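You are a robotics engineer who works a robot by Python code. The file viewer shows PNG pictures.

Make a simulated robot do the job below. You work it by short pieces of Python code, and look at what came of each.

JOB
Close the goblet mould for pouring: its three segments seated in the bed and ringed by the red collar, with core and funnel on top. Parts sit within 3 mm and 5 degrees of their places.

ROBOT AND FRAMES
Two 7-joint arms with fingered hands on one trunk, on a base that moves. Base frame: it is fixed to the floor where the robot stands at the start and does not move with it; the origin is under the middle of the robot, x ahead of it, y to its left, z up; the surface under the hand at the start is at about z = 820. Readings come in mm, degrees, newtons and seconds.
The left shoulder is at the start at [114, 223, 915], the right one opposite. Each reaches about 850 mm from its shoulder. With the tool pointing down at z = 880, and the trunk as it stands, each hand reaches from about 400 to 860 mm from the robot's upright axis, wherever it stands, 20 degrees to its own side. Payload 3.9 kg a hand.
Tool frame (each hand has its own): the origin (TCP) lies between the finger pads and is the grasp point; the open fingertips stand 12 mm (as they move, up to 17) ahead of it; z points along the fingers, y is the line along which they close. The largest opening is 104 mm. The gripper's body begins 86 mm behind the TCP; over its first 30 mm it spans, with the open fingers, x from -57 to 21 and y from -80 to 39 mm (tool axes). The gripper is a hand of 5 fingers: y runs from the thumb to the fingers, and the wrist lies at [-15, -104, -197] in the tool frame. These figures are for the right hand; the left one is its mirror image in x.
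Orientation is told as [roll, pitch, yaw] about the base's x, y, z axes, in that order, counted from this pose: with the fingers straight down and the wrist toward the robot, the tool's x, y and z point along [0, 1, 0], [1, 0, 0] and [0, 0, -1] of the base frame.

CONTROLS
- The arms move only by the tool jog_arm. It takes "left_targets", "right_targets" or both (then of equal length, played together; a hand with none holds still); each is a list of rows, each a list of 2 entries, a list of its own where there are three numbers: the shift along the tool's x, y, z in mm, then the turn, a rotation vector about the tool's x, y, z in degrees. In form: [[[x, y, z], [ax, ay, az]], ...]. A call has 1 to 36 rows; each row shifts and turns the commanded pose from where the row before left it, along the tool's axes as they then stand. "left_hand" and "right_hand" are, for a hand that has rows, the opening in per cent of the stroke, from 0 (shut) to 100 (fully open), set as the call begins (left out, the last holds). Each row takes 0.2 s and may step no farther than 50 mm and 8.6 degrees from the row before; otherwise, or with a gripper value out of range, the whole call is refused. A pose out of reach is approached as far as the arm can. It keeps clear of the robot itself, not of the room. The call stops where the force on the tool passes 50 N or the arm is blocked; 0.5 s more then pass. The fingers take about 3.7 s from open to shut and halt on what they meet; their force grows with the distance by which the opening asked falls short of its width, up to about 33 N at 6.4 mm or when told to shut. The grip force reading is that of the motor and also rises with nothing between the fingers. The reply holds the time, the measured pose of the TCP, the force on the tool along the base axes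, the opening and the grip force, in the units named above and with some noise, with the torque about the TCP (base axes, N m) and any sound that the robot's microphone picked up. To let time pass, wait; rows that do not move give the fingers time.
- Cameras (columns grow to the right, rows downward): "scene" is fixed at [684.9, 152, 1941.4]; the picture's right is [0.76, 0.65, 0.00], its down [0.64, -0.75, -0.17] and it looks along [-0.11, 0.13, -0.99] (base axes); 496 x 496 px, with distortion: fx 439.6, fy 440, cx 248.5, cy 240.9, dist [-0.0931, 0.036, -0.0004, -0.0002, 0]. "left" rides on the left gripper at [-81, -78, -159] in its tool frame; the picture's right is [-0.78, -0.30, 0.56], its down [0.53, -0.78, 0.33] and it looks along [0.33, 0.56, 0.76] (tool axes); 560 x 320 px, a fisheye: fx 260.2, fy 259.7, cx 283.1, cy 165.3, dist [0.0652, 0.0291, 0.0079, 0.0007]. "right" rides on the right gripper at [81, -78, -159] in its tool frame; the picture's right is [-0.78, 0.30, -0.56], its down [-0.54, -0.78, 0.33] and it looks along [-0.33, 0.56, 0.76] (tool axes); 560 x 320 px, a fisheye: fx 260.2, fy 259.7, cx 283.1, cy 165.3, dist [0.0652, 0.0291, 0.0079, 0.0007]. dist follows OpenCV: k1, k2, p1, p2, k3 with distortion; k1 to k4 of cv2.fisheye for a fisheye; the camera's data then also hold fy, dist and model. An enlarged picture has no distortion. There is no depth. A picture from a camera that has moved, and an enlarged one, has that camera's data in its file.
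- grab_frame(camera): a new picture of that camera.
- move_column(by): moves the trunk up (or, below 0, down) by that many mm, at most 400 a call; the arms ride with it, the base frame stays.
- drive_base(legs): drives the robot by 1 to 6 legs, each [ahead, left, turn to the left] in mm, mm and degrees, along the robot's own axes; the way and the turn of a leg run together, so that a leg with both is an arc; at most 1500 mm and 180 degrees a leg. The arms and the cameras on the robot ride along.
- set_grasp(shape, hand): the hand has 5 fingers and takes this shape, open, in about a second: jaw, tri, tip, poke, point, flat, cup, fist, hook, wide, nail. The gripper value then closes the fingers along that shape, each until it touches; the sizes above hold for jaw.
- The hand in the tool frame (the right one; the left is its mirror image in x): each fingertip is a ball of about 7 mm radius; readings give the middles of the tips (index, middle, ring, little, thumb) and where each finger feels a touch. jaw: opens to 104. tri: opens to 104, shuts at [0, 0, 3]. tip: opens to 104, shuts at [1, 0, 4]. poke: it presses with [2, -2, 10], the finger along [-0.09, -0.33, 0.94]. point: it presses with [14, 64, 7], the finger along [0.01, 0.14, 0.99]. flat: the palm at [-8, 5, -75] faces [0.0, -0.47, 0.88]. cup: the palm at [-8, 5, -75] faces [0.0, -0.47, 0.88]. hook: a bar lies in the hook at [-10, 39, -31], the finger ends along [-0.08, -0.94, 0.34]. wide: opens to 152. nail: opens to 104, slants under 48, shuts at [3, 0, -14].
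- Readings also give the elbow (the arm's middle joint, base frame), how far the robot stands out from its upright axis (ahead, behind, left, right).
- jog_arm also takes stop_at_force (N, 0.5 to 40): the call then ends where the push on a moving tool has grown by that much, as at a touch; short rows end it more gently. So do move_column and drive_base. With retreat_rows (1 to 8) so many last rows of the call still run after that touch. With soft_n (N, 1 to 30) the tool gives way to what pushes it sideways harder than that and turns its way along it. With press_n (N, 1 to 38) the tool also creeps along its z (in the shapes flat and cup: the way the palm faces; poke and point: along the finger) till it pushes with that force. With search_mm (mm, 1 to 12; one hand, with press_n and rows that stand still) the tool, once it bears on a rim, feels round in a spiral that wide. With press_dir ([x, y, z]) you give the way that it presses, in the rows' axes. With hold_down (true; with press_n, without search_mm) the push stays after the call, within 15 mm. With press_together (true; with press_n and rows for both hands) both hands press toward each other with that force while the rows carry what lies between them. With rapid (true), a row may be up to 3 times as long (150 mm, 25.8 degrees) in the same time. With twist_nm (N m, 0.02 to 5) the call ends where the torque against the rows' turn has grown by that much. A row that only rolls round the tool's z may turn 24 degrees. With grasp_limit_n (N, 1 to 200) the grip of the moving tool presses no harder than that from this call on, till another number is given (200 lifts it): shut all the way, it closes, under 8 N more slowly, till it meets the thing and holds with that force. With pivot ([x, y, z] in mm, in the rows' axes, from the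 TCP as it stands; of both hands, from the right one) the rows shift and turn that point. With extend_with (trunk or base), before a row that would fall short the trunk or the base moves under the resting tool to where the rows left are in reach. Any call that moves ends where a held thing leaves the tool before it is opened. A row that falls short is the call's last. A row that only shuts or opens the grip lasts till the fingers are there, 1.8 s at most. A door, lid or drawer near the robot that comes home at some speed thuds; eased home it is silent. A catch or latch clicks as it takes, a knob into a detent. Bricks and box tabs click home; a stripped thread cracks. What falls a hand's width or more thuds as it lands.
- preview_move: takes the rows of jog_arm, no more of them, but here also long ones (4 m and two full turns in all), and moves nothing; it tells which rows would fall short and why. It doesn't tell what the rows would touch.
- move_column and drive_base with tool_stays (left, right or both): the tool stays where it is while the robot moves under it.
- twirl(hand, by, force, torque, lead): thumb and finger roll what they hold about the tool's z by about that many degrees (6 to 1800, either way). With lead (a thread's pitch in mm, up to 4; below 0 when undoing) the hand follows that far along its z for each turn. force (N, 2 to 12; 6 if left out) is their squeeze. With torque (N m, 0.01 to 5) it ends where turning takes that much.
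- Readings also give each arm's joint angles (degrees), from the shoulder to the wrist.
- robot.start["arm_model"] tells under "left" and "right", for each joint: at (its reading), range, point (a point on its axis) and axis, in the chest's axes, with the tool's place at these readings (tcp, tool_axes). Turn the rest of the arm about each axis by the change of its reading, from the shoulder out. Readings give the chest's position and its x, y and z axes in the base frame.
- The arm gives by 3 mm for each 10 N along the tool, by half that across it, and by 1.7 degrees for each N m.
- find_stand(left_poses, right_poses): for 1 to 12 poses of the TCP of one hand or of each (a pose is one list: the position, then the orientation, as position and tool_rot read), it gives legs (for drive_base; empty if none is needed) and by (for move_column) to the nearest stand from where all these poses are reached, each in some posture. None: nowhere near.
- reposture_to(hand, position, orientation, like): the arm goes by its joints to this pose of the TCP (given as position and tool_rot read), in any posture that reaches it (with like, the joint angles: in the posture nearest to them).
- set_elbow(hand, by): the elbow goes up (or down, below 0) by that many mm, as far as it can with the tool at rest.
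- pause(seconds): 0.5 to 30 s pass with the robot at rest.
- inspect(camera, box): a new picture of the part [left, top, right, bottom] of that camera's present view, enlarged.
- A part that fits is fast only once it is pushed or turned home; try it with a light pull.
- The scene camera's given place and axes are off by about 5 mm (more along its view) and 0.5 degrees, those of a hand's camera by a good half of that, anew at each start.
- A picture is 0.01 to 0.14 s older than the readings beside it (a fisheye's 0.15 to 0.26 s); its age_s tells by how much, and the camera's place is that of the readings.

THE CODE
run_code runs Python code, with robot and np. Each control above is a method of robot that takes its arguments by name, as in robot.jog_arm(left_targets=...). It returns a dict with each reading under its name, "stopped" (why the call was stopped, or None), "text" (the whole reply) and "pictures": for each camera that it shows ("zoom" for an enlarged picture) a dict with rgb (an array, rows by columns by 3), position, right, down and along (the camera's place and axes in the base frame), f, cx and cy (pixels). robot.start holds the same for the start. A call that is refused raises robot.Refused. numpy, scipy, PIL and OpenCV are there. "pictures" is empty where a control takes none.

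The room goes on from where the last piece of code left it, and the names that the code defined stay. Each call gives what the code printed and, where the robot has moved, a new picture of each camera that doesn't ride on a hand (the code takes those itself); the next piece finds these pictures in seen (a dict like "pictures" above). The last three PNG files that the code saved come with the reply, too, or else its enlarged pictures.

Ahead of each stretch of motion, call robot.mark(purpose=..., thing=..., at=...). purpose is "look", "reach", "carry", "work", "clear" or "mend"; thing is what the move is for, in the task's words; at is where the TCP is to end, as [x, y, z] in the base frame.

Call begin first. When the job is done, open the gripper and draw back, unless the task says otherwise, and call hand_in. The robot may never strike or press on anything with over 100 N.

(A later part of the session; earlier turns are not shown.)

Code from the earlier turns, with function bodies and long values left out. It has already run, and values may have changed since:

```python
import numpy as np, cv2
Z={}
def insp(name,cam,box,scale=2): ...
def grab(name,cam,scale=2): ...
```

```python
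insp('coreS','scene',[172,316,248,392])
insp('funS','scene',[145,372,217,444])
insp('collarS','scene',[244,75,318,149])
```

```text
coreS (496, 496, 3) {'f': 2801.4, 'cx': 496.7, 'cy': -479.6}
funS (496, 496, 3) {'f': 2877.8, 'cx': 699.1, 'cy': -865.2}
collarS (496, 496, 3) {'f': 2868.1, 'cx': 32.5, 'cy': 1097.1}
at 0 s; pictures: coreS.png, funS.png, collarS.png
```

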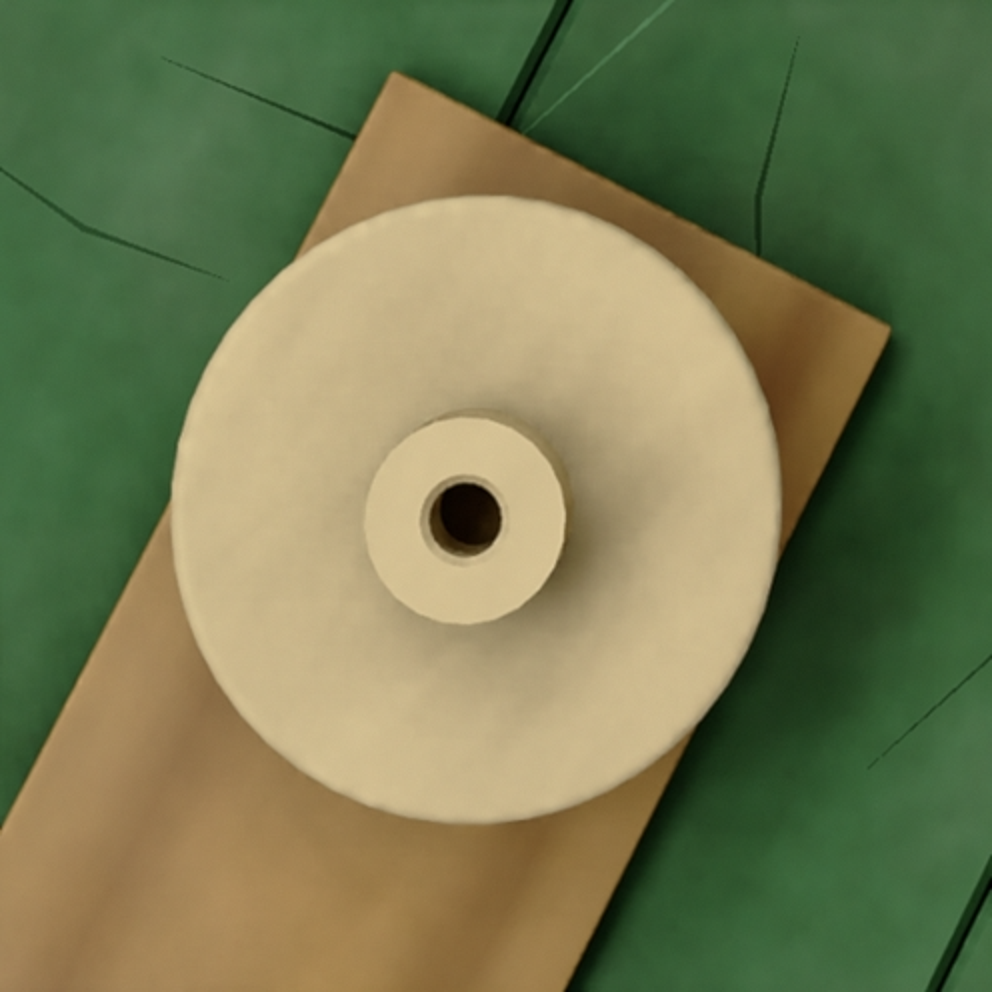

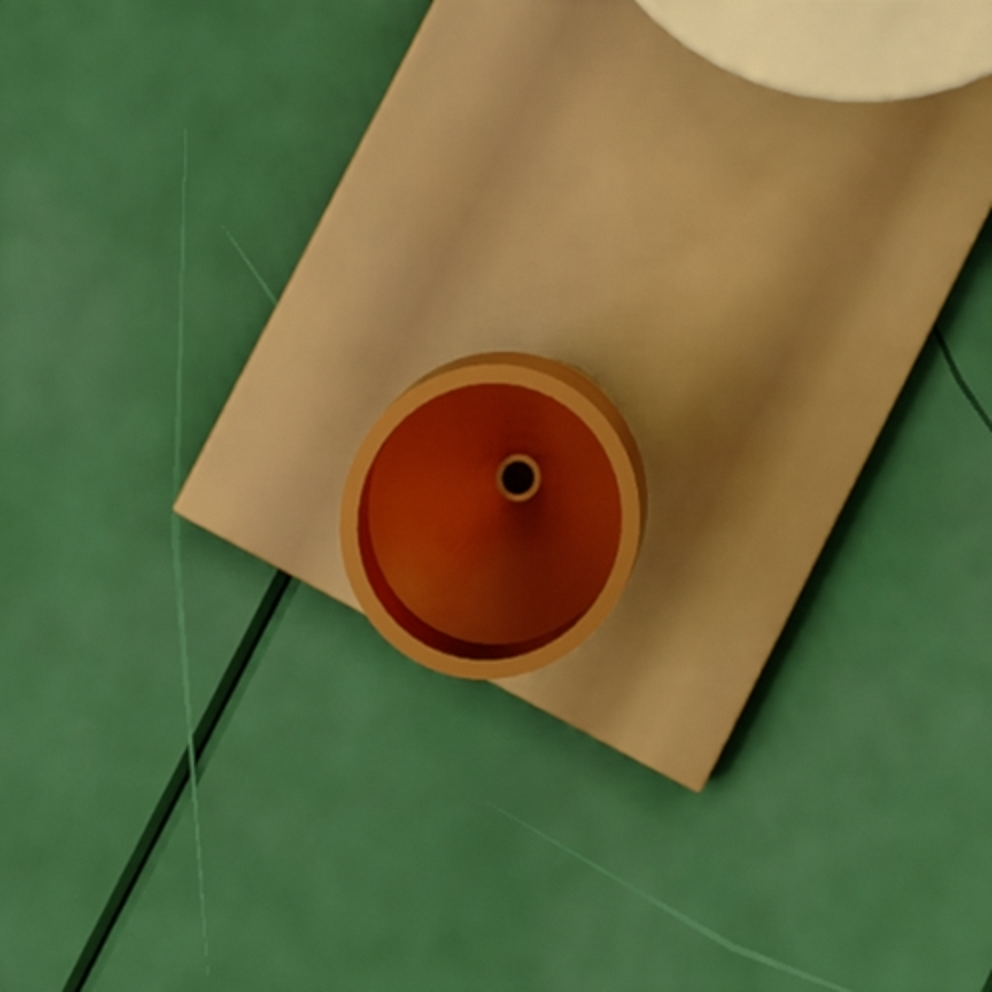

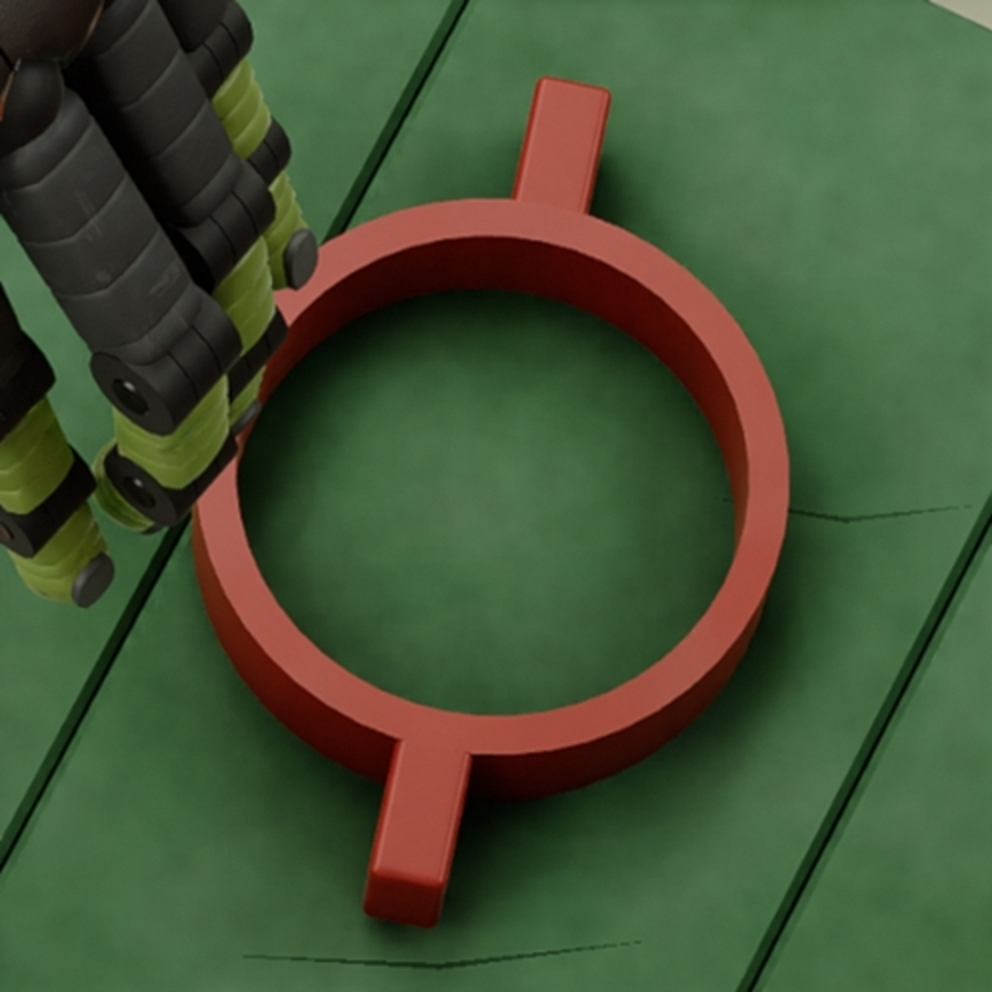

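```python
from scipy.spatial.transform import Rotation as Rot
from scipy.optimize import least_squares
np.set_printoptions(precision=2,suppress=True,linewidth=160)
CAM={}
for n in ['a1','a2','a3','pink','blue','white','bedS','coreS','funS','collarS']: CAM[n]='scene'
for n in ['bedL','pinkL','blueL','collarL','coreL']: CAM[n]='left'
for n in ['bedR','coreR','blueR']: CAM[n]='right'
for n in CAM: print(n,Z[n]['position'],Z[n]['along']*100)
COR={'scene':np.zeros(6),'left':np.zeros(6),'right':np.zeros(6)}
def campose(n,cor=None):
    p=Z[n]; c=(cor or COR)[CAM[n]]
    R=np.array([p['right'],p['down'],p['along']]).T
    u,s,vt=np.linalg.svd(R);R=u@vt
    return p['position']+R@c[:3], R@Rot.from_rotvec(np.radians(c[3:])).as_matrix()
def proj(n,X,cor=None):
    t,R=campose(n,cor);p=Z[n]
    q=(np.asarray(X,float)-t)@R
    return np.stack([(p['f']*q[...,0]/q[...,2]+p['cx'])*2+.5,(p['f']*q[...,1]/q[...,2]+p['cy'])*2+.5],-1)
def ray(n,uv,cor=None):
    t,R=campose(n,cor);p=Z[n]
    d=R@np.array([((uv[0]-.5)/2-p['cx'])/p['f'],((uv[1]-.5)/2-p['cy'])/p['f'],1]);return t,d/np.linalg.norm(d)
def onz(n,uv,z):
    t,d=ray(n,uv);return t+d*(z-t[2])/d[2]
def tri(obs,cor=None):
    A=np.zeros((3,3));b=np.zeros(3)
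    for n,uv in obs.items():
        t,d=ray(n,uv,cor);M=np.eye(3)-np.outer(d,d);A+=M;b+=M@t
    return np.linalg.solve(A,b)
OBS={
'boltA':dict(bedS=(676,181),bedL=(192,791),bedR=(279,427)),
'boltB':dict(bedS=(334,826),bedL=(686,361),bedR=(1037,657)),
'tA1':dict(bedS=(658,139),bedL=(199,830),bedR=(212,451)),
'tA2':dict(bedS=(727,173),bedL=(150,794),bedR=(263,388)),
'tB1':dict(bedS=(285,838),bedL=(745,358),bedR=(1053,695)),
'tB2':dict(bedS=(355,875),bedL=(672,334),bedR=(1071,640)),
'a1w':dict(bedS=(261,402),bedL=(681,653),bedR=(625,756)),
'a1n':dict(bedS=(634,270),bedL=(250,700),bedR=(416,429)),
'a2n':dict(bedS=(684,306),bedL=(217,668),bedR=(464,389)),
'a2m':dict(bedS=(677,675),bedL=(316,419),bedR=(877,397)),
'a3m':dict(bedS=(601,724),bedL=(391,394),bedR=(931,447)),
'a3w':dict(bedS=(244,514),bedL=(728,562),bedR=(759,750)),
'st1':dict(coreS=(392,72),coreL=(498,709),coreR=(92,623)),
'st2':dict(coreS=(891,327),coreL=(137,617),coreR=(213,214)),
'st3':dict(funS=(174,510),coreR=(1004,970)),
'knob':dict(coreS=(465,520),coreL=(532,192),coreR=(575,347)),
'p_ol':dict(pink=(253,272),pinkL=(722,819)),
'p_il':dict(pink=(291,349),pinkL=(706,665)),
'p_ir':dict(pink=(560,534),pinkL=(382,213)),
'p_or':dict(pink=(650,541),pinkL=(260,157)),
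'p_bl':dict(pink=(322,463),pinkL=(747,638)),
'p_br':dict(pink=(540,611),pinkL=(495,292)),
'p_sl':dict(pink=(377,605),pinkL=(749,476)),
'p_sr':dict(pink=(431,641),pinkL=(686,393)),
'p_shl':dict(pink=(264,353),pinkL=(797,912)),
'b_ou':dict(blue=(610,203),blueL=(190,646)),
'b_iu':dict(blue=(656,279),blueL=(190,546),blueR=(55,53)),
'b_il':dict(blue=(601,561),blueL=(397,230),blueR=(504,229)),
'b_ol':dict(blue=(531,615),blueL=(497,180),blueR=(579,296)),
'b_cl':dict(blue=(512,636),blueL=(538,191),blueR=(607,339)),
'b_sl':dict(blue=(452,727),blueL=(729,331),blueR=(722,569)),
'b_bl':dict(blue=(422,797),blueL=(868,476),blueR=(798,745)),
'b_ku':dict(blue=(293,485),blueL=(836,826),blueR=(404,730)),
'b_kl':dict(blue=(277,562),blueL=(891,746),blueR=(511,757)),
}
def ba():
    def unpack(x): return {'scene':x[:6],'left':x[6:12],'right':x[12:18]}
    def res(x):
        cor=unpack(x);r=[]
        for k,o in OBS.items():
            X=tri(o,cor)
            for n,uv in o.items():
                t,d=ray(n,uv,cor);v=X-t;r+=list((v-d*(v@d))/0.35)
        r+=list(x/np.array([5,5,8,.5,.5,.5]+[2.5,2.5,2.5,.3,.3,.3]*2))
        return np.array(r)
    s=least_squares(res,np.zeros(18));COR.update(unpack(s.x));print(COR,np.sqrt(np.mean(s.fun**2)))
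ba()
P={k:tri(o) for k,o in OBS.items()}
for k,o in OBS.items(): print(k,P[k],[np.round(proj(n,P[k])-uv,1) for n,uv in o.items()])
```

```text
a1 [ 684.9  152.  1941.4] [-10.7   12.68 -98.61]
a2 [ 684.9  152.  1941.4] [-10.7   12.68 -98.61]
a3 [ 684.9  152.  1941.4] [-10.7   12.68 -98.61]
pink [ 684.9  152.  1941.4] [-10.7   12.68 -98.61]
blue [ 684.9  152.  1941.4] [-10.7   12.68 -98.61]
white [ 684.9  152.  1941.4] [-10.7   12.68 -98.61]
bedS [ 684.9  152.  1941.4] [-10.7   12.68 -98.61]
coreS [ 684.9  152.  1941.4] [-10.7   12.68 -98.61]
funS [ 684.9  152.  1941.4] [-10.7   12.68 -98.61]
collarS [ 684.9  152.  1941.4] [-10.7   12.68 -98.61]
bedL [ 307.7  390.7 1285.4] [ 55.61  33.34 -76.12]
pinkL [ 307.7  390.7 1285.4] [ 55.61  33.34 -76.12]
blueL [ 307.7  390.7 1285.4] [ 55.61  33.34 -76.12]
collarL [ 307.7  390.7 1285.4] [ 55.61  33.34 -76.12]
coreL [ 307.7  390.7 1285.4] [ 55.61  33.34 -76.12]
bedR [ 358.   118.3 1286.5] [ 55.45 -33.61 -76.13]
coreR [ 358.   118.3 1286.5] [ 55.45 -33.61 -76.13]
blueR [ 358.   118.3 1286.5] [ 55.45 -33.61 -76.13]
{'scene': array([ 7.09, -1.98,  4.43,  0.18,  0.7 ,  0.15]), 'left': array([ 0.01, -0.43, -6.24,  0.09,  0.41, -0.09]), 'right': array([-2.48, -0.57,  4.39,  0.13,  0.08,  0.26])} 0.44469779800107223
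boltA [472.54 330.73 828.56] [array([ 0.7, -0.2]), array([ 0.7, -0.1]), array([-0.3,  0. ])]
boltB [520.64 124.12 829.2 ] [array([ 0.3, -0.2]), array([ 0.1, -0.1]), array([0.1, 0.2])]
tA1 [459.29 337.3  825.25] [array([-0.4, -0.2]), array([-0.5,  0. ]), array([0.5, 0.1])]
tA2 [481.45 342.86 824.39] [array([ 0.1, -0.5]), array([-0.2, -0.2]), array([0.5, 0.4])]
tB1 [511.82 112.2  826.11] [array([-0. ,  0.7]), array([ 0.6, -0.2]), array([-0.8, -0.2])]
tB2 [533.98 117.49 825.8 ] [array([ 0.7, -0.4]), array([-0. , -0.4]), array([0.1, 0.6])]
a1w [427.99 201.83 849.37] [array([-0.2,  0.3]), array([-0. ,  0.1]), array([-0.3, -0.2])]
a1n [484.2  299.57 849.75] [array([-0.4, -0.4]), array([-0.4,  0.1]), array([0.9, 0. ])]
a2n [501.84 300.56 848.62] [array([-1.2,  0.5]), array([-0.4,  0.8]), array([ 0.5, -1. ])]
a2m [569.31 218.12 849.2 ] [array([-2.1,  0.7]), array([-1.1,  1.1]), array([ 0.4, -1.1])]
a3m [562.44 194.57 847.92] [array([1.3, 0.4]), array([-0.1, -1.9]), array([-1.9,  1.9])]
a3w [445.65 174.83 849.37] [array([ 0.3, -0.7]), array([0.8, 0.5]), array([ 1.2, -0.6])]
st1 [617.29  81.85 829.11] [array([ 0.4, -0.9]), array([0.3, 0.7]), array([ 1.6, -0.5])]
st2 [723.01 106.67 829.28] [array([-0. ,  0.9]), array([ 0.2, -0.8]), array([-1.6,  0.2])]
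st3 [ 671.6  -149.47  829.74] [array([ 0.2, -0.1]), array([0.1, 0.1])]
knob [683.82  36.63 911.1 ] [array([ 0.2, -0.5]), array([-0.2,  0.5]), array([ 0.9, -0. ])]
p_ol [328.42 426.05 931.98] [array([ 0.8, -0.5]), array([ 1.8, -0. ])]
p_il [342.31 419.6  931.16] [array([-0.5,  0.3]), array([-1.,  0.])]
p_ir [399.61 424.23 930.81] [array([ 0.1, -0.1]), array([ 0.3, -0. ])]
p_or [412.21 433.29 930.64] [array([ 0.1, -0.1]), array([ 0.1, -0. ])]
p_bl [347.23 417.22 891.92] [array([ 0.4, -0.2]), array([ 0.7, -0. ])]
p_br [394.9  421.26 891.32] [array([-0.3,  0.2]), array([-0.6,  0.1])]
p_sl [365.96 408.11 871.46] [array([ 0.1, -0.1]), array([ 0.2, -0. ])]
p_sr [377.9  409.17 871.42] [array([-0.2,  0.1]), array([-0.4,  0. ])]
p_shl [320.37 430.07 876.76] [array([ 0.1, -0. ]), array([0.2, 0. ])]
b_ou [575.78 524.45 930.99] [array([ 0.2, -0.3]), array([ 0.4, -0.2])]
b_iu [590.25 519.15 930.37] [array([0.5, 0.2]), array([ 0.4, -0.9]), array([-1.6, -0. ])]
b_il [614.05 474.35 930.44] [array([ 0.4, -0.2]), array([ 0. , -1.1]), array([-0.6,  0.5])]
b_ol [610.85 459.34 930.47] [array([ 0.1, -0.2]), array([-0.5, -0.7]), array([0. , 0.7])]
b_cl [610.21 456.29 924.42] [array([ 0.3, -0.6]), array([-0. , -0.8]), array([0.2, 0.7])]
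b_sl [608.77 450.66 875.78] [array([ 0.2, -0.1]), array([ 0.1, -0.2]), array([-0.1,  0.1])]
b_bl [609.   450.92 823.22] [array([-0.3,  0.9]), array([0.6, 1.3]), array([-0.3, -1.1])]
b_ku [553.96 478.77 833.99] [array([-1.4,  0.9]), array([-0.3,  2.9]), array([ 1.4, -1.5])]
b_kl [561.07 465.93 833.43] [array([ 0.4, -0.1]), array([ 0.4, -0.4]), array([-0.4,  0.1])]
at 0 s; pictures: none, as the robot has not moved
```

```python
def circ(pts):
    pts=np.array(pts)[:,:2];A=np.c_[2*pts,np.ones(len(pts))];s=np.linalg.lstsq(A,(pts**2).sum(1),rcond=None)[0]
    c=s[:2];r=np.sqrt(s[2]+c@c);return c,r,np.linalg.norm(pts-c,axis=1)-r
def ang(v): return np.degrees(np.arctan2(v[1],v[0]))
def U(a): return np.array([np.cos(np.radians(a)),np.sin(np.radians(a)),0])
c,r,e=circ([P[k] for k in ['a1w','a1n','a2n','a2m','a3m','a3w']]);print('bed',c,r,e)
for k in ['a1w','a1n','a2n','a2m','a3m','a3w']: print(k,ang(P[k][:2]-c))
print('inner top', [np.linalg.norm(onz('bedS',uv,849)[:2]-c) for uv in [(305,416),(608,307),(655,340),(647,633),(583,683),(290,510)]])
print('inner low', [np.linalg.norm(onz('bedS',uv,846)[:2]-c) for uv in [(314,422),(606,315),(647,346),(641,638),(581,679),(299,514)]])
print('bed corners',tri(dict(bedS=(374,71),bedL=(458,940),bedR=(101,729))),tri(dict(bedS=(63,636),bedL=(1004,503),bedR=(908,897))))
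print('arc foot',tri(dict(bedL=(722,579),bedR=(761,757))),tri(dict(bedL=(220,680),bedR=(468,403))))
def segfit(ol,il,ir,or_):
    def res(x):
        c=np.r_[x[:2],0];a,s,ri,ro=x[2:]
        return np.r_[(c+ro*U(a+s/2)-ol)[:2],(c+ri*U(a+s/2)-il)[:2],(c+ri*U(a-s/2)-ir)[:2],(c+ro*U(a-s/2)-or_)[:2]]
    d=ol-or_;a=ang(d)-90
    s=least_squares(res,[*((il+ir)/2-15*U(a))[:2],a,120,33,48]);return s.x,s.fun
print('pink',segfit(P['p_ol'],P['p_il'],P['p_ir'],P['p_or']))
print('blue',segfit(P['b_ol'],P['b_il'],P['b_iu'],P['b_ou']))
w=[onz('white',uv,931) for uv in [(783,556),(755,479),(535,214),(463,170)]]
print('white',segfit(*w))
print('white key',[onz('white',uv,833.5) for uv in [(211,675),(307,797),(274,647),(353,745)]])
print('collar lug',tri(dict(collarS=(373,868),collarL=(757,135))),tri(dict(collarS=(446,880),collarL=(704,88))),tri(dict(collarS=(539,77),collarL=(198,981))),tri(dict(collarS=(611,90),collarL=(151,918))))
print('root',tri(dict(collarS=(398,739),collarL=(668,272))),tri(dict(collarS=(472,753),collarL=(612,221))))
zc=847
print(circ([onz('collarS',uv,zc) for uv in [(490,236),(748,480),(500,716),(237,470),(320,300),(670,300)]]))
print(circ([onz('collarS',uv,zc) for uv in [(490,198),(789,480),(500,754),(590,214),(398,739)]]))
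print('core',circ([onz('coreS',uv,885) for uv in [(480,196),(780,510),(480,824),(172,510)]]),circ([onz('coreS',uv,911) for uv in [(467,417),(566,520),(465,624),(365,520)]]))
for z in (880,900,920):print('fun',z,circ([onz('funS',uv,z) for uv in [(495,364),(640,520),(487,680),(341,522)]]))
print('goblet',onz('a1',(799,434),930))
print('table',[onz('a1',uv,823) for uv in [(120,0),(0,220)]])
insp('whiteL','left',[205,160,275,225]);CAM['whiteL']='left'
insp('funL','left',[480,0,560,40]);CAM['funL']='left'
insp('gobR','right',[80,20,160,100]);CAM['gobR']='right'
```

```text
bed [496.73 227.37] 73.31087887366593 [ 0.02 -0.03  0.06 -0.14  0.14 -0.03]
a1w -159.619571547899
a1n 99.84532453602394
a2n 86.00637957714655
a2m -7.262473284095717
a3m -26.527312985949877
a3w -134.18740498484746
inner top [np.float64(60.12781163231932), np.float64(60.281843580130634), np.float64(60.8183099065319), np.float64(58.84573072485078), np.float64(60.61409984696627), np.float64(60.363055036074094)]
inner low [np.float64(57.67560817295432), np.float64(58.416000898090104), np.float64(58.27836988487446), np.float64(58.31588769980292), np.float64(58.951079817922874), np.float64(58.316113102500346)]
bed corners [384.46 298.04 834.68] [426.91 114.97 836.17]
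arc foot [445.58 174.54 838.99] [501.09 300.51 839.9 ]
pink (array([ 372.38,  405.18, -265.16,  119.38,   33.29,   48.71]), array([-0.01,  0.07,  0.02, -0.11, -0.  ,  0.11, -0.  , -0.07]))
blue (array([ 621.58,  507.12, -151.78,   98.08,   33.59,   48.97]), array([-0.07,  0.02,  0.11,  0.  , -0.07, -0.09,  0.03,  0.07]))
white (array([ 637.74,  740.43, -103.74,  139.93,   33.24,   48.36]), array([ 0.01, -0.  , -0.01, -0.  , -0.01,  0.  ,  0.01, -0.  ]))
white key [array([606.39, 675.73, 833.5 ]), array([635.9 , 668.06, 833.5 ]), array([612.26, 688.19, 833.5 ]), array([636.26, 682.22, 833.5 ])]
collar lug [451.93 557.82 846.17] [464.45 565.26 844.17] [368.65 713.28 845.86] [381.28 721.63 843.68]
root [438.36 582.33 846.38] [451.34 590.04 844.55]
(array([417.23, 639.02]), np.float64(52.19213548346373), array([-0.03, -0.54,  0.13,  0.25, -0.48,  0.66]))
(array([416.72, 638.71]), np.float64(60.628284012495364), array([-0.14, -0.03, -0.07,  0.16,  0.08]))
core (array([683.82,  36.46]), np.float64(55.44906256884102), array([ 0.11, -0.12,  0.12, -0.11])) (array([683.94,  36.56]), np.float64(17.840374237812345), array([ 0.01, -0.01,  0.01, -0.01]))
fun 880 (array([ 715.94, -101.69]), np.float64(26.109499369355305), array([ 0.09, -0.09,  0.09, -0.09]))
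fun 900 (array([715.43, -96.76]), np.float64(25.615639282651493), array([ 0.09, -0.09,  0.09, -0.09]))
fun 920 (array([714.91, -91.84]), np.float64(25.12177919589978), array([ 0.08, -0.08,  0.08, -0.08]))
goblet [636.8  312.33 930.  ]
table [array([289.37, 286.71, 823.  ]), array([315.19, 182.39, 823.  ])]
whiteL (560, 560, 3) {'f': 1994.4, 'cx': 622.3, 'cy': 62.3}
funL (560, 560, 3) {'f': 788.1, 'cx': -746.8, 'cy': 908.6}
gobR (560, 560, 3) {'f': 1122.6, 'cx': 1134.1, 'cy': 838.8}
at 0 s; pictures: whiteL.png, funL.png, gobR.png
```

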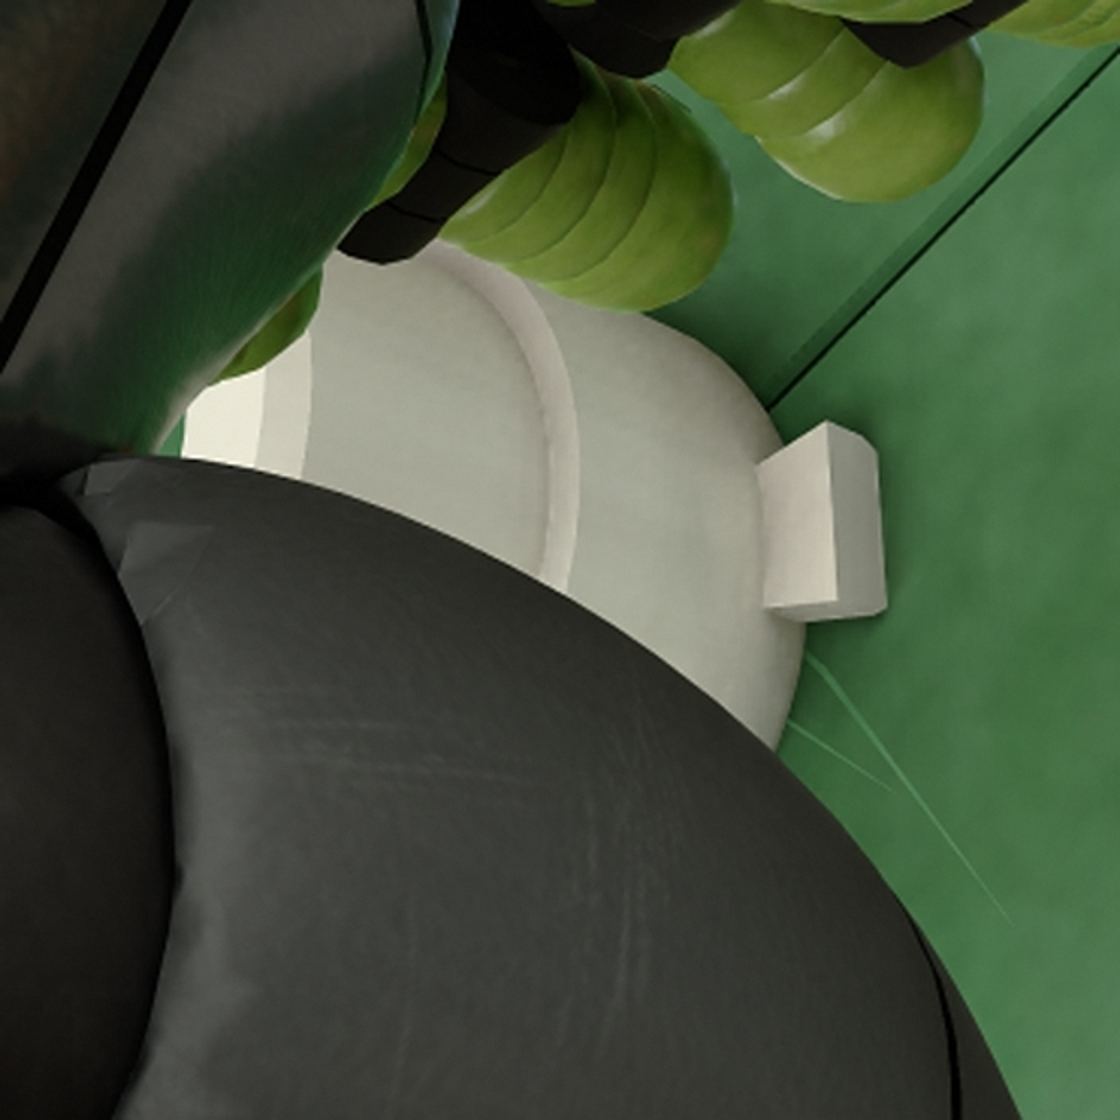

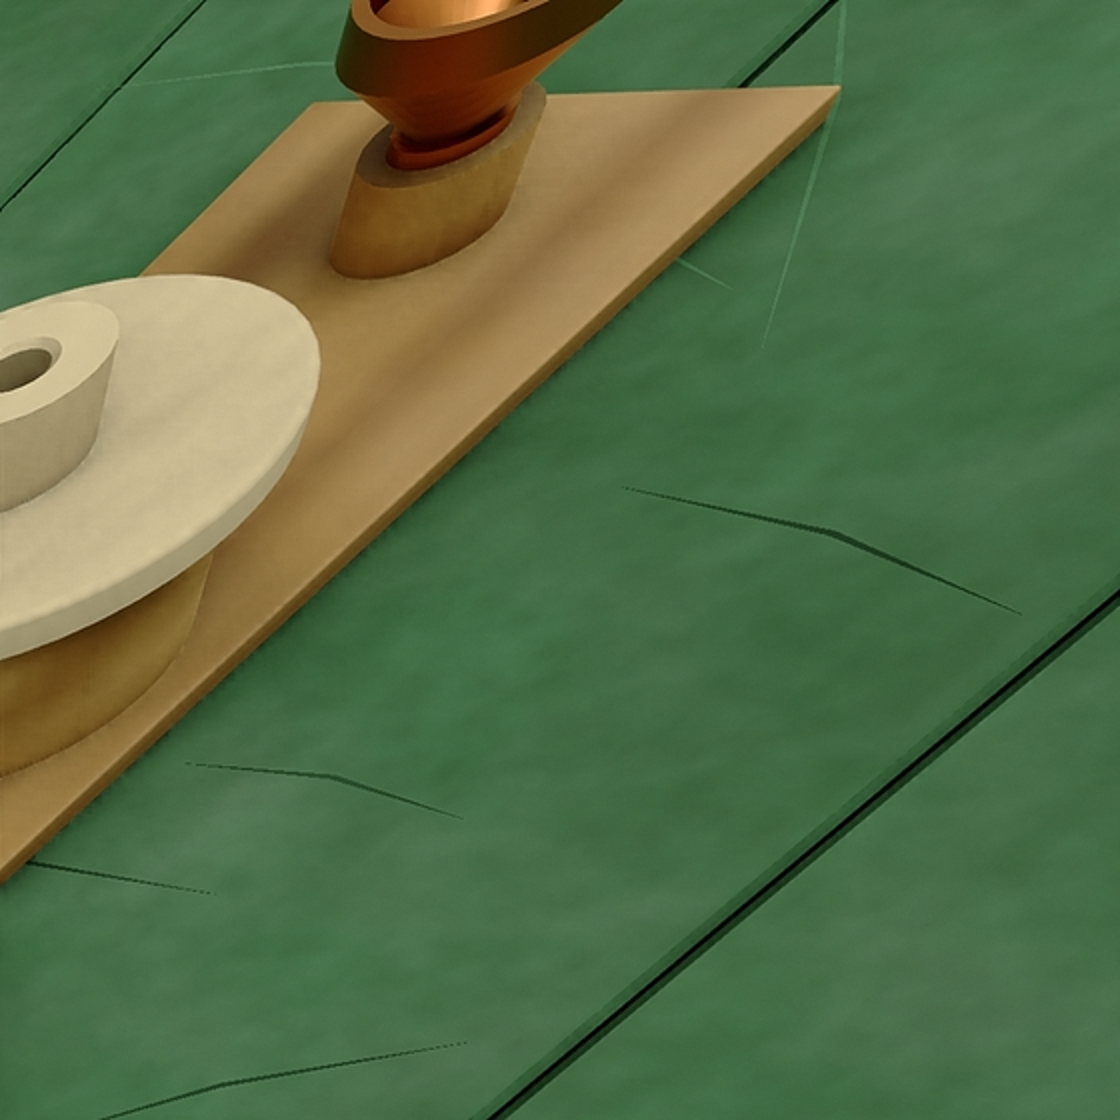

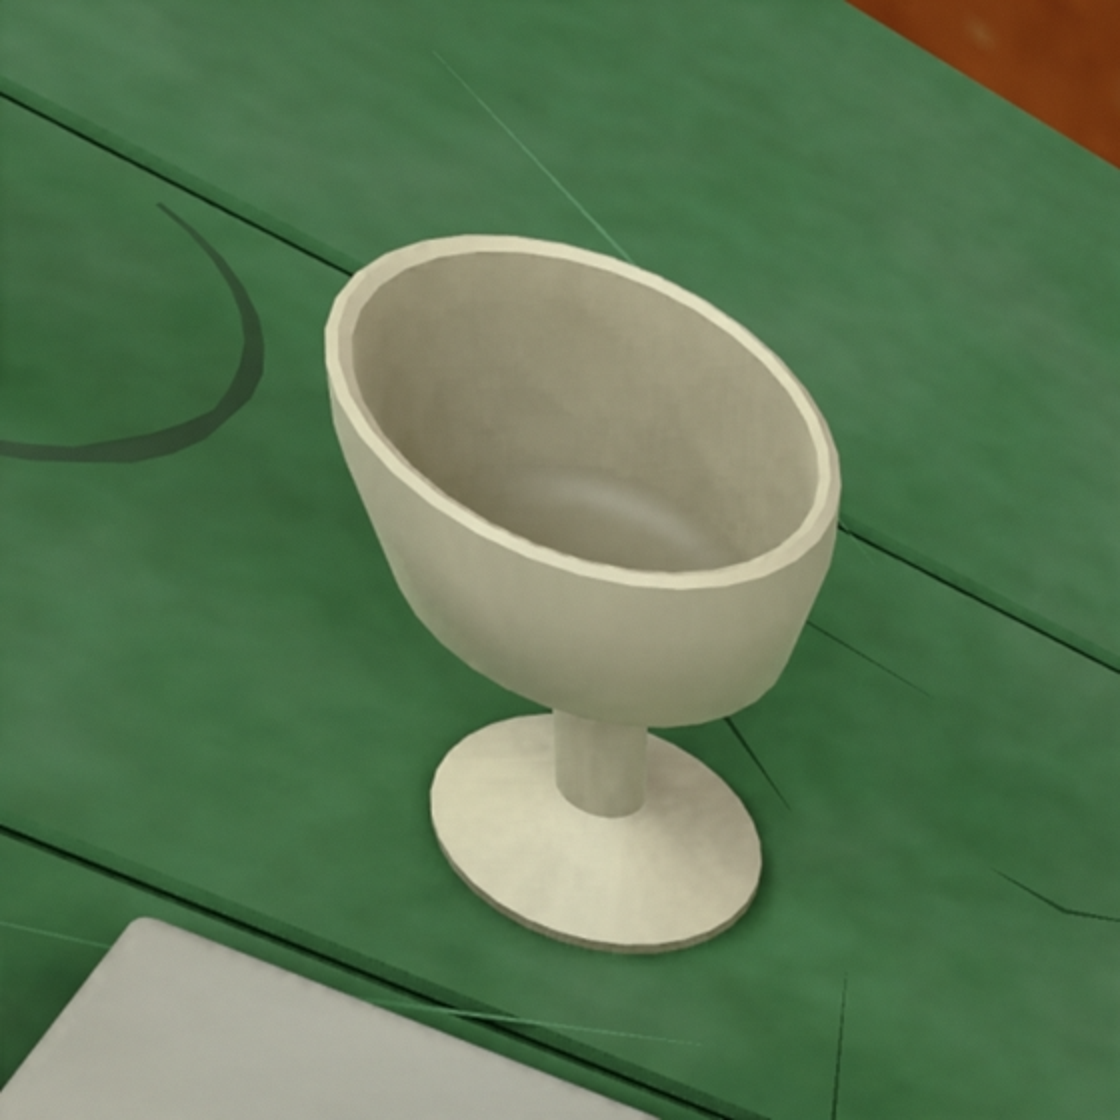

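```python
R0=np.array([[0,1,0],[1,0,0],[0,0,-1.]]).T
def Rt(rpy): return Rot.from_euler('xyz',rpy,degrees=True).as_matrix()@R0
def rpy(R): return Rot.from_matrix(R@R0.T).as_euler('xyz',degrees=True)
AM=robot.start['arm_model']
def fk(h,q,chest=None):
    m=AM[h];R=np.eye(3);t=np.zeros(3);pts=[]
    for i in range(7):
        p=np.array(m['point'][i]);a=np.array(m['axis'][i]);a=a/np.linalg.norm(a)
        Ri=Rot.from_rotvec(a*np.radians(q[i]-m['at'][i])).as_matrix()
        pts.append(R@p+t);t=R@(p-Ri@p)+t;R=R@Ri
    cp,cR=chest
    return cp+cR@(R@np.array(m['tcp'])+t),cR@R@np.array(m['tool_axes']).T,[cp+cR@p for p in pts]
ST=robot.start
def chest_of(s): return np.array(s['chest position']),np.array(s['chest axes']).T
def ik(h,p,R,chest,q0):
    rg=np.array(AM[h]['range']);mid=rg.mean(1);hw=(rg[:,1]-rg[:,0])/2
    def res(q):
        a,b,pts=fk(h,q,chest)
        return np.r_[a-p,np.degrees(Rot.from_matrix(b@R.T).as_rotvec())*4,0.5*((q-mid)/hw)**5,0.01*max(0,980-pts[3][2])]
    s=least_squares(res,np.clip(q0,rg[:,0]+.1,rg[:,1]-.1),bounds=(rg[:,0],rg[:,1]),max_nfev=150)
    return s.x,np.linalg.norm(s.fun[:6]),fk(h,s.x,chest)[2][3]
BED=np.array([496.7,227.4,839.])
def pz(c,a,r,z): v=np.r_[c[:2],z]+r*U(a);return v
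LP={'w_pick':(pz([637.7,740.4],256.3,42,915),76.3),'w_up':(pz([637.7,740.4],256.3,42,1050),76.3),'w_put':(pz(BED,213,42,931),33),
'b_pick':(pz([621.6,507.1],208.2,42,915),28.2),'b_put':(pz(BED,93,42,931),-87),'b_up':(pz(BED,93,42,1000),-87),
'p_pick':(pz([372.4,405.2],94.8,42,915),94.8),'p_put':(pz(BED,-17,42,931),-17),'p_up':(pz(BED,-17,42,1060),-17),
'c_pick':(np.array([417,639,832.]),28),'c_up':(np.r_[BED[:2],980],0)}
RP={'k_pick':(np.array([684,36.5,900.]),20),'k_up':(np.r_[BED[:2],1040],30),'f_pick':(np.array([715,-96,895.]),10),'f_up':(np.r_[BED[:2],1070],30)}
print(robot.find_stand(left_poses=[[*map(float,p),0,0,y] for p,y in LP.values()],right_poses=[[*map(float,p),0,0,y] for p,y in RP.values()])['text'])
for sh in ([0,150,0],[-30,150,150]):
    cp,cR=chest_of(ST);ch=(cp+sh,cR);print(sh)
    for h,PP in (('left',LP),('right',RP)):
        for k,(p,y) in PP.items():
            q,e,el=ik(h,p,Rt([0,0,y]),ch,AM[h]['at']);print(k,np.round(q),round(e,1),np.round(el))
```

```text
legs: [[75.0, 225.0, 0.0]]
by: 100.0
[0, 150, 0]
w_pick [-25. 132.  49.  61.  80. -91.  78.] 0.0 [ 290.  608. 1062.]
w_up [ -29.  146.   73.   26.   65. -102.   53.] 0.0 [ 338.  539. 1088.]
w_put [ -27.  147.   90.  120.   98. -100.  115.] 53.7 [ 329.  535. 1103.]
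b_pick [-15. 126.  55. 102.  86. -82.  69.] 0.0 [ 244.  630. 1073.]
b_put [-37. 133.  86.  98. 134. -74. -33.] 0.0 [ 320.  597. 1038.]
b_up [-34. 138.  92.  88. 137. -84. -31.] 0.0 [ 325.  578. 1061.]
p_pick [  12.  141.   39.  127.  123. -107.  147.] 0.0 [ 172.  569. 1172.]
p_put [-32. 146.  86. 107.  93. -76.  58.] 0.0 [ 341.  542. 1081.]
p_up [-22. 147.  90.  92. 104. -83.  47.] 21.7 [ 311.  535. 1121.]
c_pick [-62.  76. 109. 125.  76. -87.  47.] 0.0 [ 53. 696. 915.]
c_up [-25. 147.  90. 108.  96. -91.  76.] 3.8 [ 322.  535. 1111.]
k_pick [ 131.   31.  -87.   78.  -94.   73. -150.] 0.0 [ 390. -223. 1011.]
k_up [ 146.   10.  -73.   83.  -86.   91. -131.] 0.0 [ 378. -109. 1106.]
f_pick [ 130.   40.  -89.   72.  -95.   73. -157.] 0.0 [ 363. -269. 1000.]
f_up [ 149.    8.  -72.   77.  -84.   93. -134.] 0.0 [ 370.  -98. 1118.]
[-30, 150, 150]
w_pick [-40. 131.  46.  64.  78. -77.  90.] 0.0 [ 289.  612. 1159.]
w_up [-34. 135.  57.  52.  77. -90.  75.] 0.0 [ 290.  594. 1193.]
w_put [ -55.  147.   90.  126.   72. -101.  122.] 51.7 [ 362.  535. 1132.]
b_pick [-31. 125.  49. 106.  70. -67.  82.] 0.0 [ 251.  633. 1177.]
b_put [-44. 133.  69. 103. 130. -55. -44.] 0.0 [ 303.  600. 1156.]
b_up [-42. 134.  77.  99. 132. -65. -40.] 0.0 [ 300.  597. 1169.]
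p_pick [-17. 137.  41. 134. 103. -97. 166.] 0.0 [ 250.  586. 1252.]
p_put [-47. 145.  77. 113.  71. -65.  68.] 0.0 [ 346.  546. 1162.]
p_up [-36. 147.  85. 104.  89. -74.  56.] 0.0 [ 326.  537. 1215.]
c_pick [-19.  70.  44. 124.  51. -75.  49.] 0.0 [ 30. 686. 980.]
c_up [-41. 146.  81. 119.  76. -82.  87.] 0.0 [ 336.  540. 1194.]
k_pick [ 121.   31.  -99.   79. -101.   55. -146.] 0.0 [ 372. -223. 1108.]
k_up [ 134.   14.  -84.   99.  -98.   78. -121.] 0.0 [ 382. -135. 1188.]
f_pick [ 120.   40.  -99.   72.  -99.   54. -154.] 0.0 [ 346. -268. 1098.]
f_up [ 136.   14.  -81.   96.  -95.   80. -124.] 0.0 [ 377. -131. 1200.]
at 0 s; pictures: scene
```

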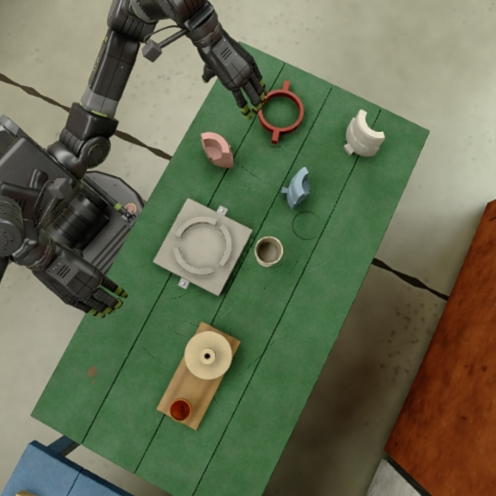

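```python
def rv(a,deg): return Rot.from_rotvec(np.outer(np.radians(np.atleast_1d(deg)),a/np.linalg.norm(a))).as_matrix()
def dec3(Rm,a1,a2,a3):
    # Rm = R(a1,t1)R(a2,t2)R(a3,t3); two solutions
    a1,a2,a3=[a/np.linalg.norm(a) for a in (a1,a2,a3)]
    A=a1@a3-(a1@a2)*(a2@a3);B=a1@np.cross(a2,a3);Cc=(Rm@a3)@a1-(a1@a2)*(a2@a3)
    ph=np.arctan2(B,A);d=np.arccos(np.clip(Cc/np.hypot(A,B),-1,1));out=[]
    def sp1(a,u,v):
        u=u-np.outer(u@a,a);v=v-np.outer(v@a,a);return np.degrees(np.arctan2(np.cross(u,v)@a,(u*v).sum(1)))
    for s in (1,-1):
        t2=np.degrees(ph+s*d);R2=rv(a2,t2)
        t1=sp1(a1,R2@a3,Rm@a3)
        t3=-sp1(a3,R2.transpose(0,2,1)@a1,Rm.transpose(0,2,1)@a1)
        out.append(np.c_[t1,t2,t3])
    return out
PRE={}
for h in AM:
    m=AM[h];pt=np.array(m['point']);ax=np.array(m['axis']);q4=np.linspace(14,144,131)
    W4=rv(ax[3],q4-m['at'][3])@(pt[5]-pt[3])+pt[3]-pt[1];PRE[h]=(pt,ax,q4,np.linalg.norm(W4,axis=1))
print(PRE['left'][3][[0,10,20,30,-1]])
def allik(h,p,R,chest):
    m=AM[h];pt,ax,q4s,ds=PRE[h];cp,cR=chest;at=np.array(m['at']);rg=np.array(m['range'])
    Rr=cR.T@R@np.array(m['tool_axes']);W=cR.T@(p-cp)+Rr@(pt[5]-np.array(m['tcp']))-pt[1];d=np.linalg.norm(W)
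    if d>ds[0] or d<ds[-1]: return None
    q4=np.interp(d,ds[::-1],q4s[::-1]);R4=rv(ax[3],q4-at[3])[0];W0=R4@(pt[5]-pt[3])+pt[3]-pt[1]
    n=np.cross(W0,W);Ra=rv(n,np.degrees(np.arctan2(np.linalg.norm(n),W0@W)))[0]
    Rs=rv(W,np.arange(0,360,4.))@Ra
    el=(Rs@(pt[3]-pt[1])+pt[1])@cR.T+cp
    out=[]
    for a in dec3(Rs,*ax[:3]):
        for b in dec3((Rs@R4).transpose(0,2,1)@Rr,*ax[4:]):
            q=np.c_[a,np.full(len(a),q4-at[3]),b]+at;q=(q+180)%360-180
            mg=np.minimum(q-rg[:,0],rg[:,1]-q);mg[:,3]=np.minimum(q[:,3]-20,144-q[:,3])
            out.append(np.c_[q,mg.min(1),el])
    return np.vstack(out)
def best(h,p,y,chest,br=None):
    o=allik(h,p,Rt([0,0,y]),chest)
    if o is None: return np.r_[np.zeros(7),-99,0,0,0]
    k=(o[:,10]>960)&((o[:,5]<0) if h=='left' else (o[:,5]>0))
    if br=='hi':k&=o[:,1]>90
    if br=='lo':k&=o[:,1]<90
    o=o[k]
    if not len(o): return np.r_[np.zeros(7),-99,0,0,0]
    return o[o[:,7].argmax()]
def stand(dx,dy,th,dz=0):
    cp,cR=chest_of(ST);Rz=Rot.from_euler('z',th,degrees=True).as_matrix();return Rz@cp+[dx,dy,dz],Rz@cR
for br in ('hi','lo'):
  for dz in (0,100):
    res=[]
    for dx in (-50,0,50,100):
        for dy in (0,50,100,150,200,250):
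            for th in (-20,-10,0,13):
                ch=stand(dx,dy,th,dz);ms=[best('left',p,y,ch,br)[7] for p,y in LP.values()]+[best('right',p,y,ch,'lo')[7] for p,y in RP.values()]
                res.append((min(ms),dx,dy,th,np.round(ms)))
    res.sort(key=lambda r:-r[0]);print(br,dz)
    for r in res[:6]:print(r)
```

```text
[630.15 624.53 614.18 599.15 233.95]
hi 0
(np.float64(5.764771664576443), 50, 50, -10, array([30.,  9., 10., 34., 26., 21.,  7., 18., 22., 12., 19., 29.,  8., 30.,  6.]))
(np.float64(4.889993339802345), 50, 100, -10, array([28., 18.,  6., 30., 30., 24.,  5., 18., 17.,  9., 20., 30., 15., 25., 14.]))
(np.float64(4.474471287139636), 100, 50, 0, array([28., 17.,  6., 31., 27., 22.,  4., 16., 15., 17., 17., 35., 17., 34., 15.]))
(np.float64(2.112949761525215), 100, 50, -10, array([30., 21.,  5., 28., 24., 19.,  2., 10., 23.,  2., 13., 34.,  9., 38.,  7.]))
(np.float64(1.2534158644436388), 50, 100, -20, array([28., 20.,  8., 28., 26., 21.,  1., 13., 22.,  5., 15., 20.,  6., 18.,  4.]))
(np.float64(1.0088987877880982), 0, 100, -10, array([27.,  1.,  7., 33., 31., 25.,  8., 24., 14., 20., 19., 19., 13., 15., 11.]))
hi 100
(np.float64(8.710373307671489), -50, 100, -10, array([30., 10.,  9., 40., 31., 30., 10., 24., 19., 28., 21., 14., 14.,  9., 13.]))
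(np.float64(5.734709905653403), 0, 50, 0, array([23.,  7.,  6., 37., 29., 27.,  8., 21., 16., 32., 18., 38., 20., 35., 20.]))
(np.float64(3.2415592967161047), 0, 50, -10, array([37., 19.,  5., 36., 33., 30.,  3., 16., 29., 20., 11., 26.,  8., 28.,  7.]))
(np.float64(1.3332395953128753), 100, 0, 13, array([20., 11.,  1., 35., 26., 24.,  2., 14., 14., 34., 10., 31., 24., 28., 22.]))
(np.float64(1.1920458929173492), 50, 0, 0, array([31., 14.,  1., 37., 32., 28.,  3., 14., 27., 29.,  9., 39., 12., 45., 12.]))
(np.float64(0.5445563367096611), 0, 100, -10, array([35., 25.,  8., 31., 30., 31.,  1., 16., 22., 19., 13., 27., 17., 23., 16.]))
lo 0
(np.float64(2.2816733249092067), 50, 250, 13, array([19., 12., 11., 23., 39., 33.,  2., 26., 20.,  5., 19., 19., 16., 18., 13.]))
(np.float64(1.7028119289867476), 50, 50, -10, array([42.,  9.,  2., 16., 22., 16.,  5., 18.,  9., 27.,  7., 29.,  8., 30.,  6.]))
(np.float64(-0.42323788695568965), 100, 0, 0, array([39., -0.,  4., 12., 22., 17.,  5., 16., 13., 28., 11., 34., 10., 35.,  8.]))
(np.float64(-0.7290692910255672), 50, 150, 13, array([22., 11., 12., 25., 36., 31., -1., 32., 21.,  1., 21., 33., 17., 23., 14.]))
(np.float64(-2.0863570972819048), 0, 100, -20, array([41.,  9., -1., 22.,  4., 15.,  6., 18.,  7., 28.,  5.,  8.,  1.,  4., -2.]))
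(np.float64(-2.4523188609260558), 50, 150, -20, array([39., 28., -0., 14.,  3., 19., -2., 14.,  6., 17.,  3., 18., 14., 12., 12.]))
lo 100
(np.float64(11.205024650453538), 0, 150, 13, array([31., 15., 21., 36., 44., 37., 11., 40., 31., 20., 30., 33., 28., 24., 25.]))
(np.float64(7.914699039371612), 0, 200, 13, array([27., 22., 18., 34., 46., 40.,  8., 33., 30., 14., 29., 26., 26., 19., 25.]))
(np.float64(6.899547001441732), -50, 150, 0, array([29., 11., 21., 33., 42., 37.,  7., 38., 30., 22., 28., 19., 33., 12., 31.]))
(np.float64(6.550110767884604), 50, 100, 13, array([30., 23., 20., 35., 38., 35.,  7., 26., 29., 20., 22., 34., 24., 36., 23.]))
(np.float64(6.370515756512646), -50, 200, 0, array([27., 23., 22., 32., 45., 39.,  6., 40., 30., 16., 29., 14., 34., 13., 31.]))
(np.float64(6.077479129311769), 50, 150, 13, array([28., 20., 19., 32., 38., 39.,  6., 29., 29., 12., 26., 33., 25., 28., 23.]))
at 0 s; pictures: none, as the robot has not moved
```

```python
def stand2(x,y,th,z,pit):
    return np.array([x,y,z]),Rot.from_euler('yz',[pit,th],degrees=True).as_matrix()
import time
t0=time.time()
for z,pit in ((1030,21),(1030,5),(1130,21),(1130,0),(1230,0)):
    res=[]
    for dx in (30,80,130):
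        for dy in (75,150,225):
            for th in (0,13):
                ch=stand2(dx,dy,th,z,pit);ms=[best('left',p,y,ch)[7] for p,y in LP.values()]+[best('right',p,y,ch,'lo')[7] for p,y in RP.values()]
                res.append((round(min(ms)),dx,dy,th,np.round(ms)))
    res.sort(key=lambda r:-r[0]);print(z,pit)
    for r in res[:3]:print(r)
def row(p0,Ra,p1,Rb): return [list(map(float,Ra.T@(p1-p0))),list(map(float,np.degrees(Rot.from_matrix(Ra.T@Rb).as_rotvec())))]
p0=np.array(ST['left_position']);Ra=Rt(ST['left_tool_rot'])
for k,(p,y) in LP.items():
    print(k,robot.preview_move(left_targets=[row(p0,Ra,p,Rt([0,0,y]))])['text'])
```

```text
1030 21
(11, 30, 150, 0, array([30., 12., 21., 33., 42., 37., 11., 37., 31., 22., 28., 20., 33., 13., 31.]))
(11, 80, 150, 13, array([31., 13., 23., 36., 43., 37., 11., 37., 31., 22., 30., 37., 28., 28., 26.]))
(7, 80, 75, 0, array([34., 18., 14., 36., 38., 34.,  7., 23., 28., 28., 18., 38., 24., 33., 23.]))
1030 5
(14, 80, 150, 13, array([31., 17., 28., 40., 44., 38., 14., 36., 41., 22., 31., 37., 34., 29., 34.]))
(12, 80, 225, 13, array([27., 22., 16., 38., 46., 41., 13., 33., 31., 12., 31., 27., 25., 20., 29.]))
(11, 30, 150, 0, array([30., 17., 30., 35., 43., 38., 11., 36., 39., 22., 31., 21., 36., 14., 35.]))
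1130 21
(10, 80, 75, 13, array([20., 10., 20., 46., 46., 41., 13., 30., 36., 37., 21., 46., 36., 44., 33.]))
(9, 30, 75, 0, array([20.,  9., 20., 46., 46., 41., 13., 30., 36., 37., 21., 33., 24., 29., 24.]))
(8, 30, 225, 13, array([27., 19., 15., 42., 41., 41.,  8., 30., 29., 24., 30., 25., 25., 22., 27.]))
1130 0
(13, 30, 75, 0, array([21., 14., 19., 46., 46., 41., 13., 30., 34., 37., 20., 35., 25., 30., 24.]))
(13, 80, 75, 13, array([22., 14., 19., 46., 46., 42., 13., 30., 35., 37., 20., 44., 35., 44., 38.]))
(6, 30, 225, 13, array([28., 22., 15., 42., 42., 41.,  6., 30., 29., 25., 29., 26., 23., 22., 26.]))
1230 0
(12, 30, 75, 0, array([13., 21., 22., 50., 49., 46., 12., 33., 30., 46., 20., 37., 25., 33., 25.]))
(11, 80, 75, 13, array([14., 22., 23., 50., 49., 46., 11., 33., 30., 46., 21., 33., 32., 35., 32.]))
(9, 80, 225, 0, array([36., 26., 20., 32., 37., 34.,  9., 32., 29., 18., 23., 33., 21., 21., 22.]))
w_pick left hand would fall short: row 1 (row 1: the arm is stretched; short by 9.0 mm and 2.0 degrees; no clear posture reaches the last pose from here; it does with the base 100.0 mm ahead and 0.0 to the left; it does with the tool turned by [8.0, -13.0, 0.0] degrees about the base axes; with extend_with the robot looks for a place from which the rows are in reach)
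left fingertips at the last pose, as now bent (base frame): [[646.0, 755.0, 914.0], [630.0, 759.0, 913.0], [614.0, 764.0, 917.0], [598.0, 765.0, 936.0], [613.0, 642.0, 914.0]]
w_up left hand would fall short: row 1 (row 1: joint 2 at its end (1 is at the shoulder); short by 70.0 mm and 15.0 degrees; no clear posture reaches the last pose from here; it does with the base 71.0 mm ahead and 71.0 to the left and the trunk moved by 150.0; it does with the tool turned by [16.0, -26.0, 0.0] degrees about the base axes; with extend_with the robot looks for a place from which the rows are in reach)
left fingertips at the last pose, as now bent (base frame): [[646.0, 754.0, 1049.0], [630.0, 759.0, 1048.0], [614.0, 764.0, 1052.0], [598.0, 765.0, 1071.0], [613.0, 642.0, 1049.0]]
w_put every row is in reach
left fingertips at the last pose, as now bent (base frame): [[513.0, 231.0, 929.0], [505.0, 246.0, 928.0], [496.0, 260.0, 932.0], [486.0, 271.0, 951.0], [412.0, 172.0, 929.0]]
b_pick every row is in reach
left fingertips at the last pose, as now bent (base frame): [[638.0, 509.0, 913.0], [631.0, 525.0, 912.0], [624.0, 540.0, 916.0], [614.0, 552.0, 935.0], [532.0, 459.0, 914.0]]
b_put every row is in reach
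left fingertips at the last pose, as now bent (base frame): [[492.0, 211.0, 929.0], [509.0, 211.0, 928.0], [526.0, 211.0, 932.0], [540.0, 214.0, 951.0], [491.0, 328.0, 930.0]]
b_up every row is in reach
left fingertips at the last pose, as now bent (base frame): [[491.0, 211.0, 998.0], [508.0, 211.0, 997.0], [525.0, 211.0, 1001.0], [540.0, 214.0, 1020.0], [491.0, 328.0, 999.0]]
p_pick every row is in reach
left fingertips at the last pose, as now bent (base frame): [[369.0, 505.0, 913.0], [352.0, 504.0, 912.0], [335.0, 504.0, 916.0], [321.0, 500.0, 935.0], [373.0, 388.0, 914.0]]
p_put every row is in reach
left fingertips at the last pose, as now bent (base frame): [[591.0, 192.0, 929.0], [597.0, 208.0, 928.0], [602.0, 224.0, 932.0], [604.0, 239.0, 951.0], [480.0, 232.0, 930.0]]
p_up every row is in reach
left fingertips at the last pose, as now bent (base frame): [[590.0, 192.0, 1058.0], [596.0, 208.0, 1057.0], [602.0, 224.0, 1061.0], [604.0, 239.0, 1080.0], [480.0, 232.0, 1059.0]]
c_pick every row is in reach
left fingertips at the last pose, as now bent (base frame): [[470.0, 661.0, 830.0], [463.0, 676.0, 829.0], [456.0, 692.0, 833.0], [446.0, 703.0, 852.0], [364.0, 611.0, 831.0]]
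c_up every row is in reach
left fingertips at the last pose, as now bent (base frame): [[555.0, 221.0, 978.0], [556.0, 238.0, 977.0], [557.0, 255.0, 981.0], [553.0, 270.0, 1000.0], [438.0, 227.0, 979.0]]
at 0 s; pictures: scene
```

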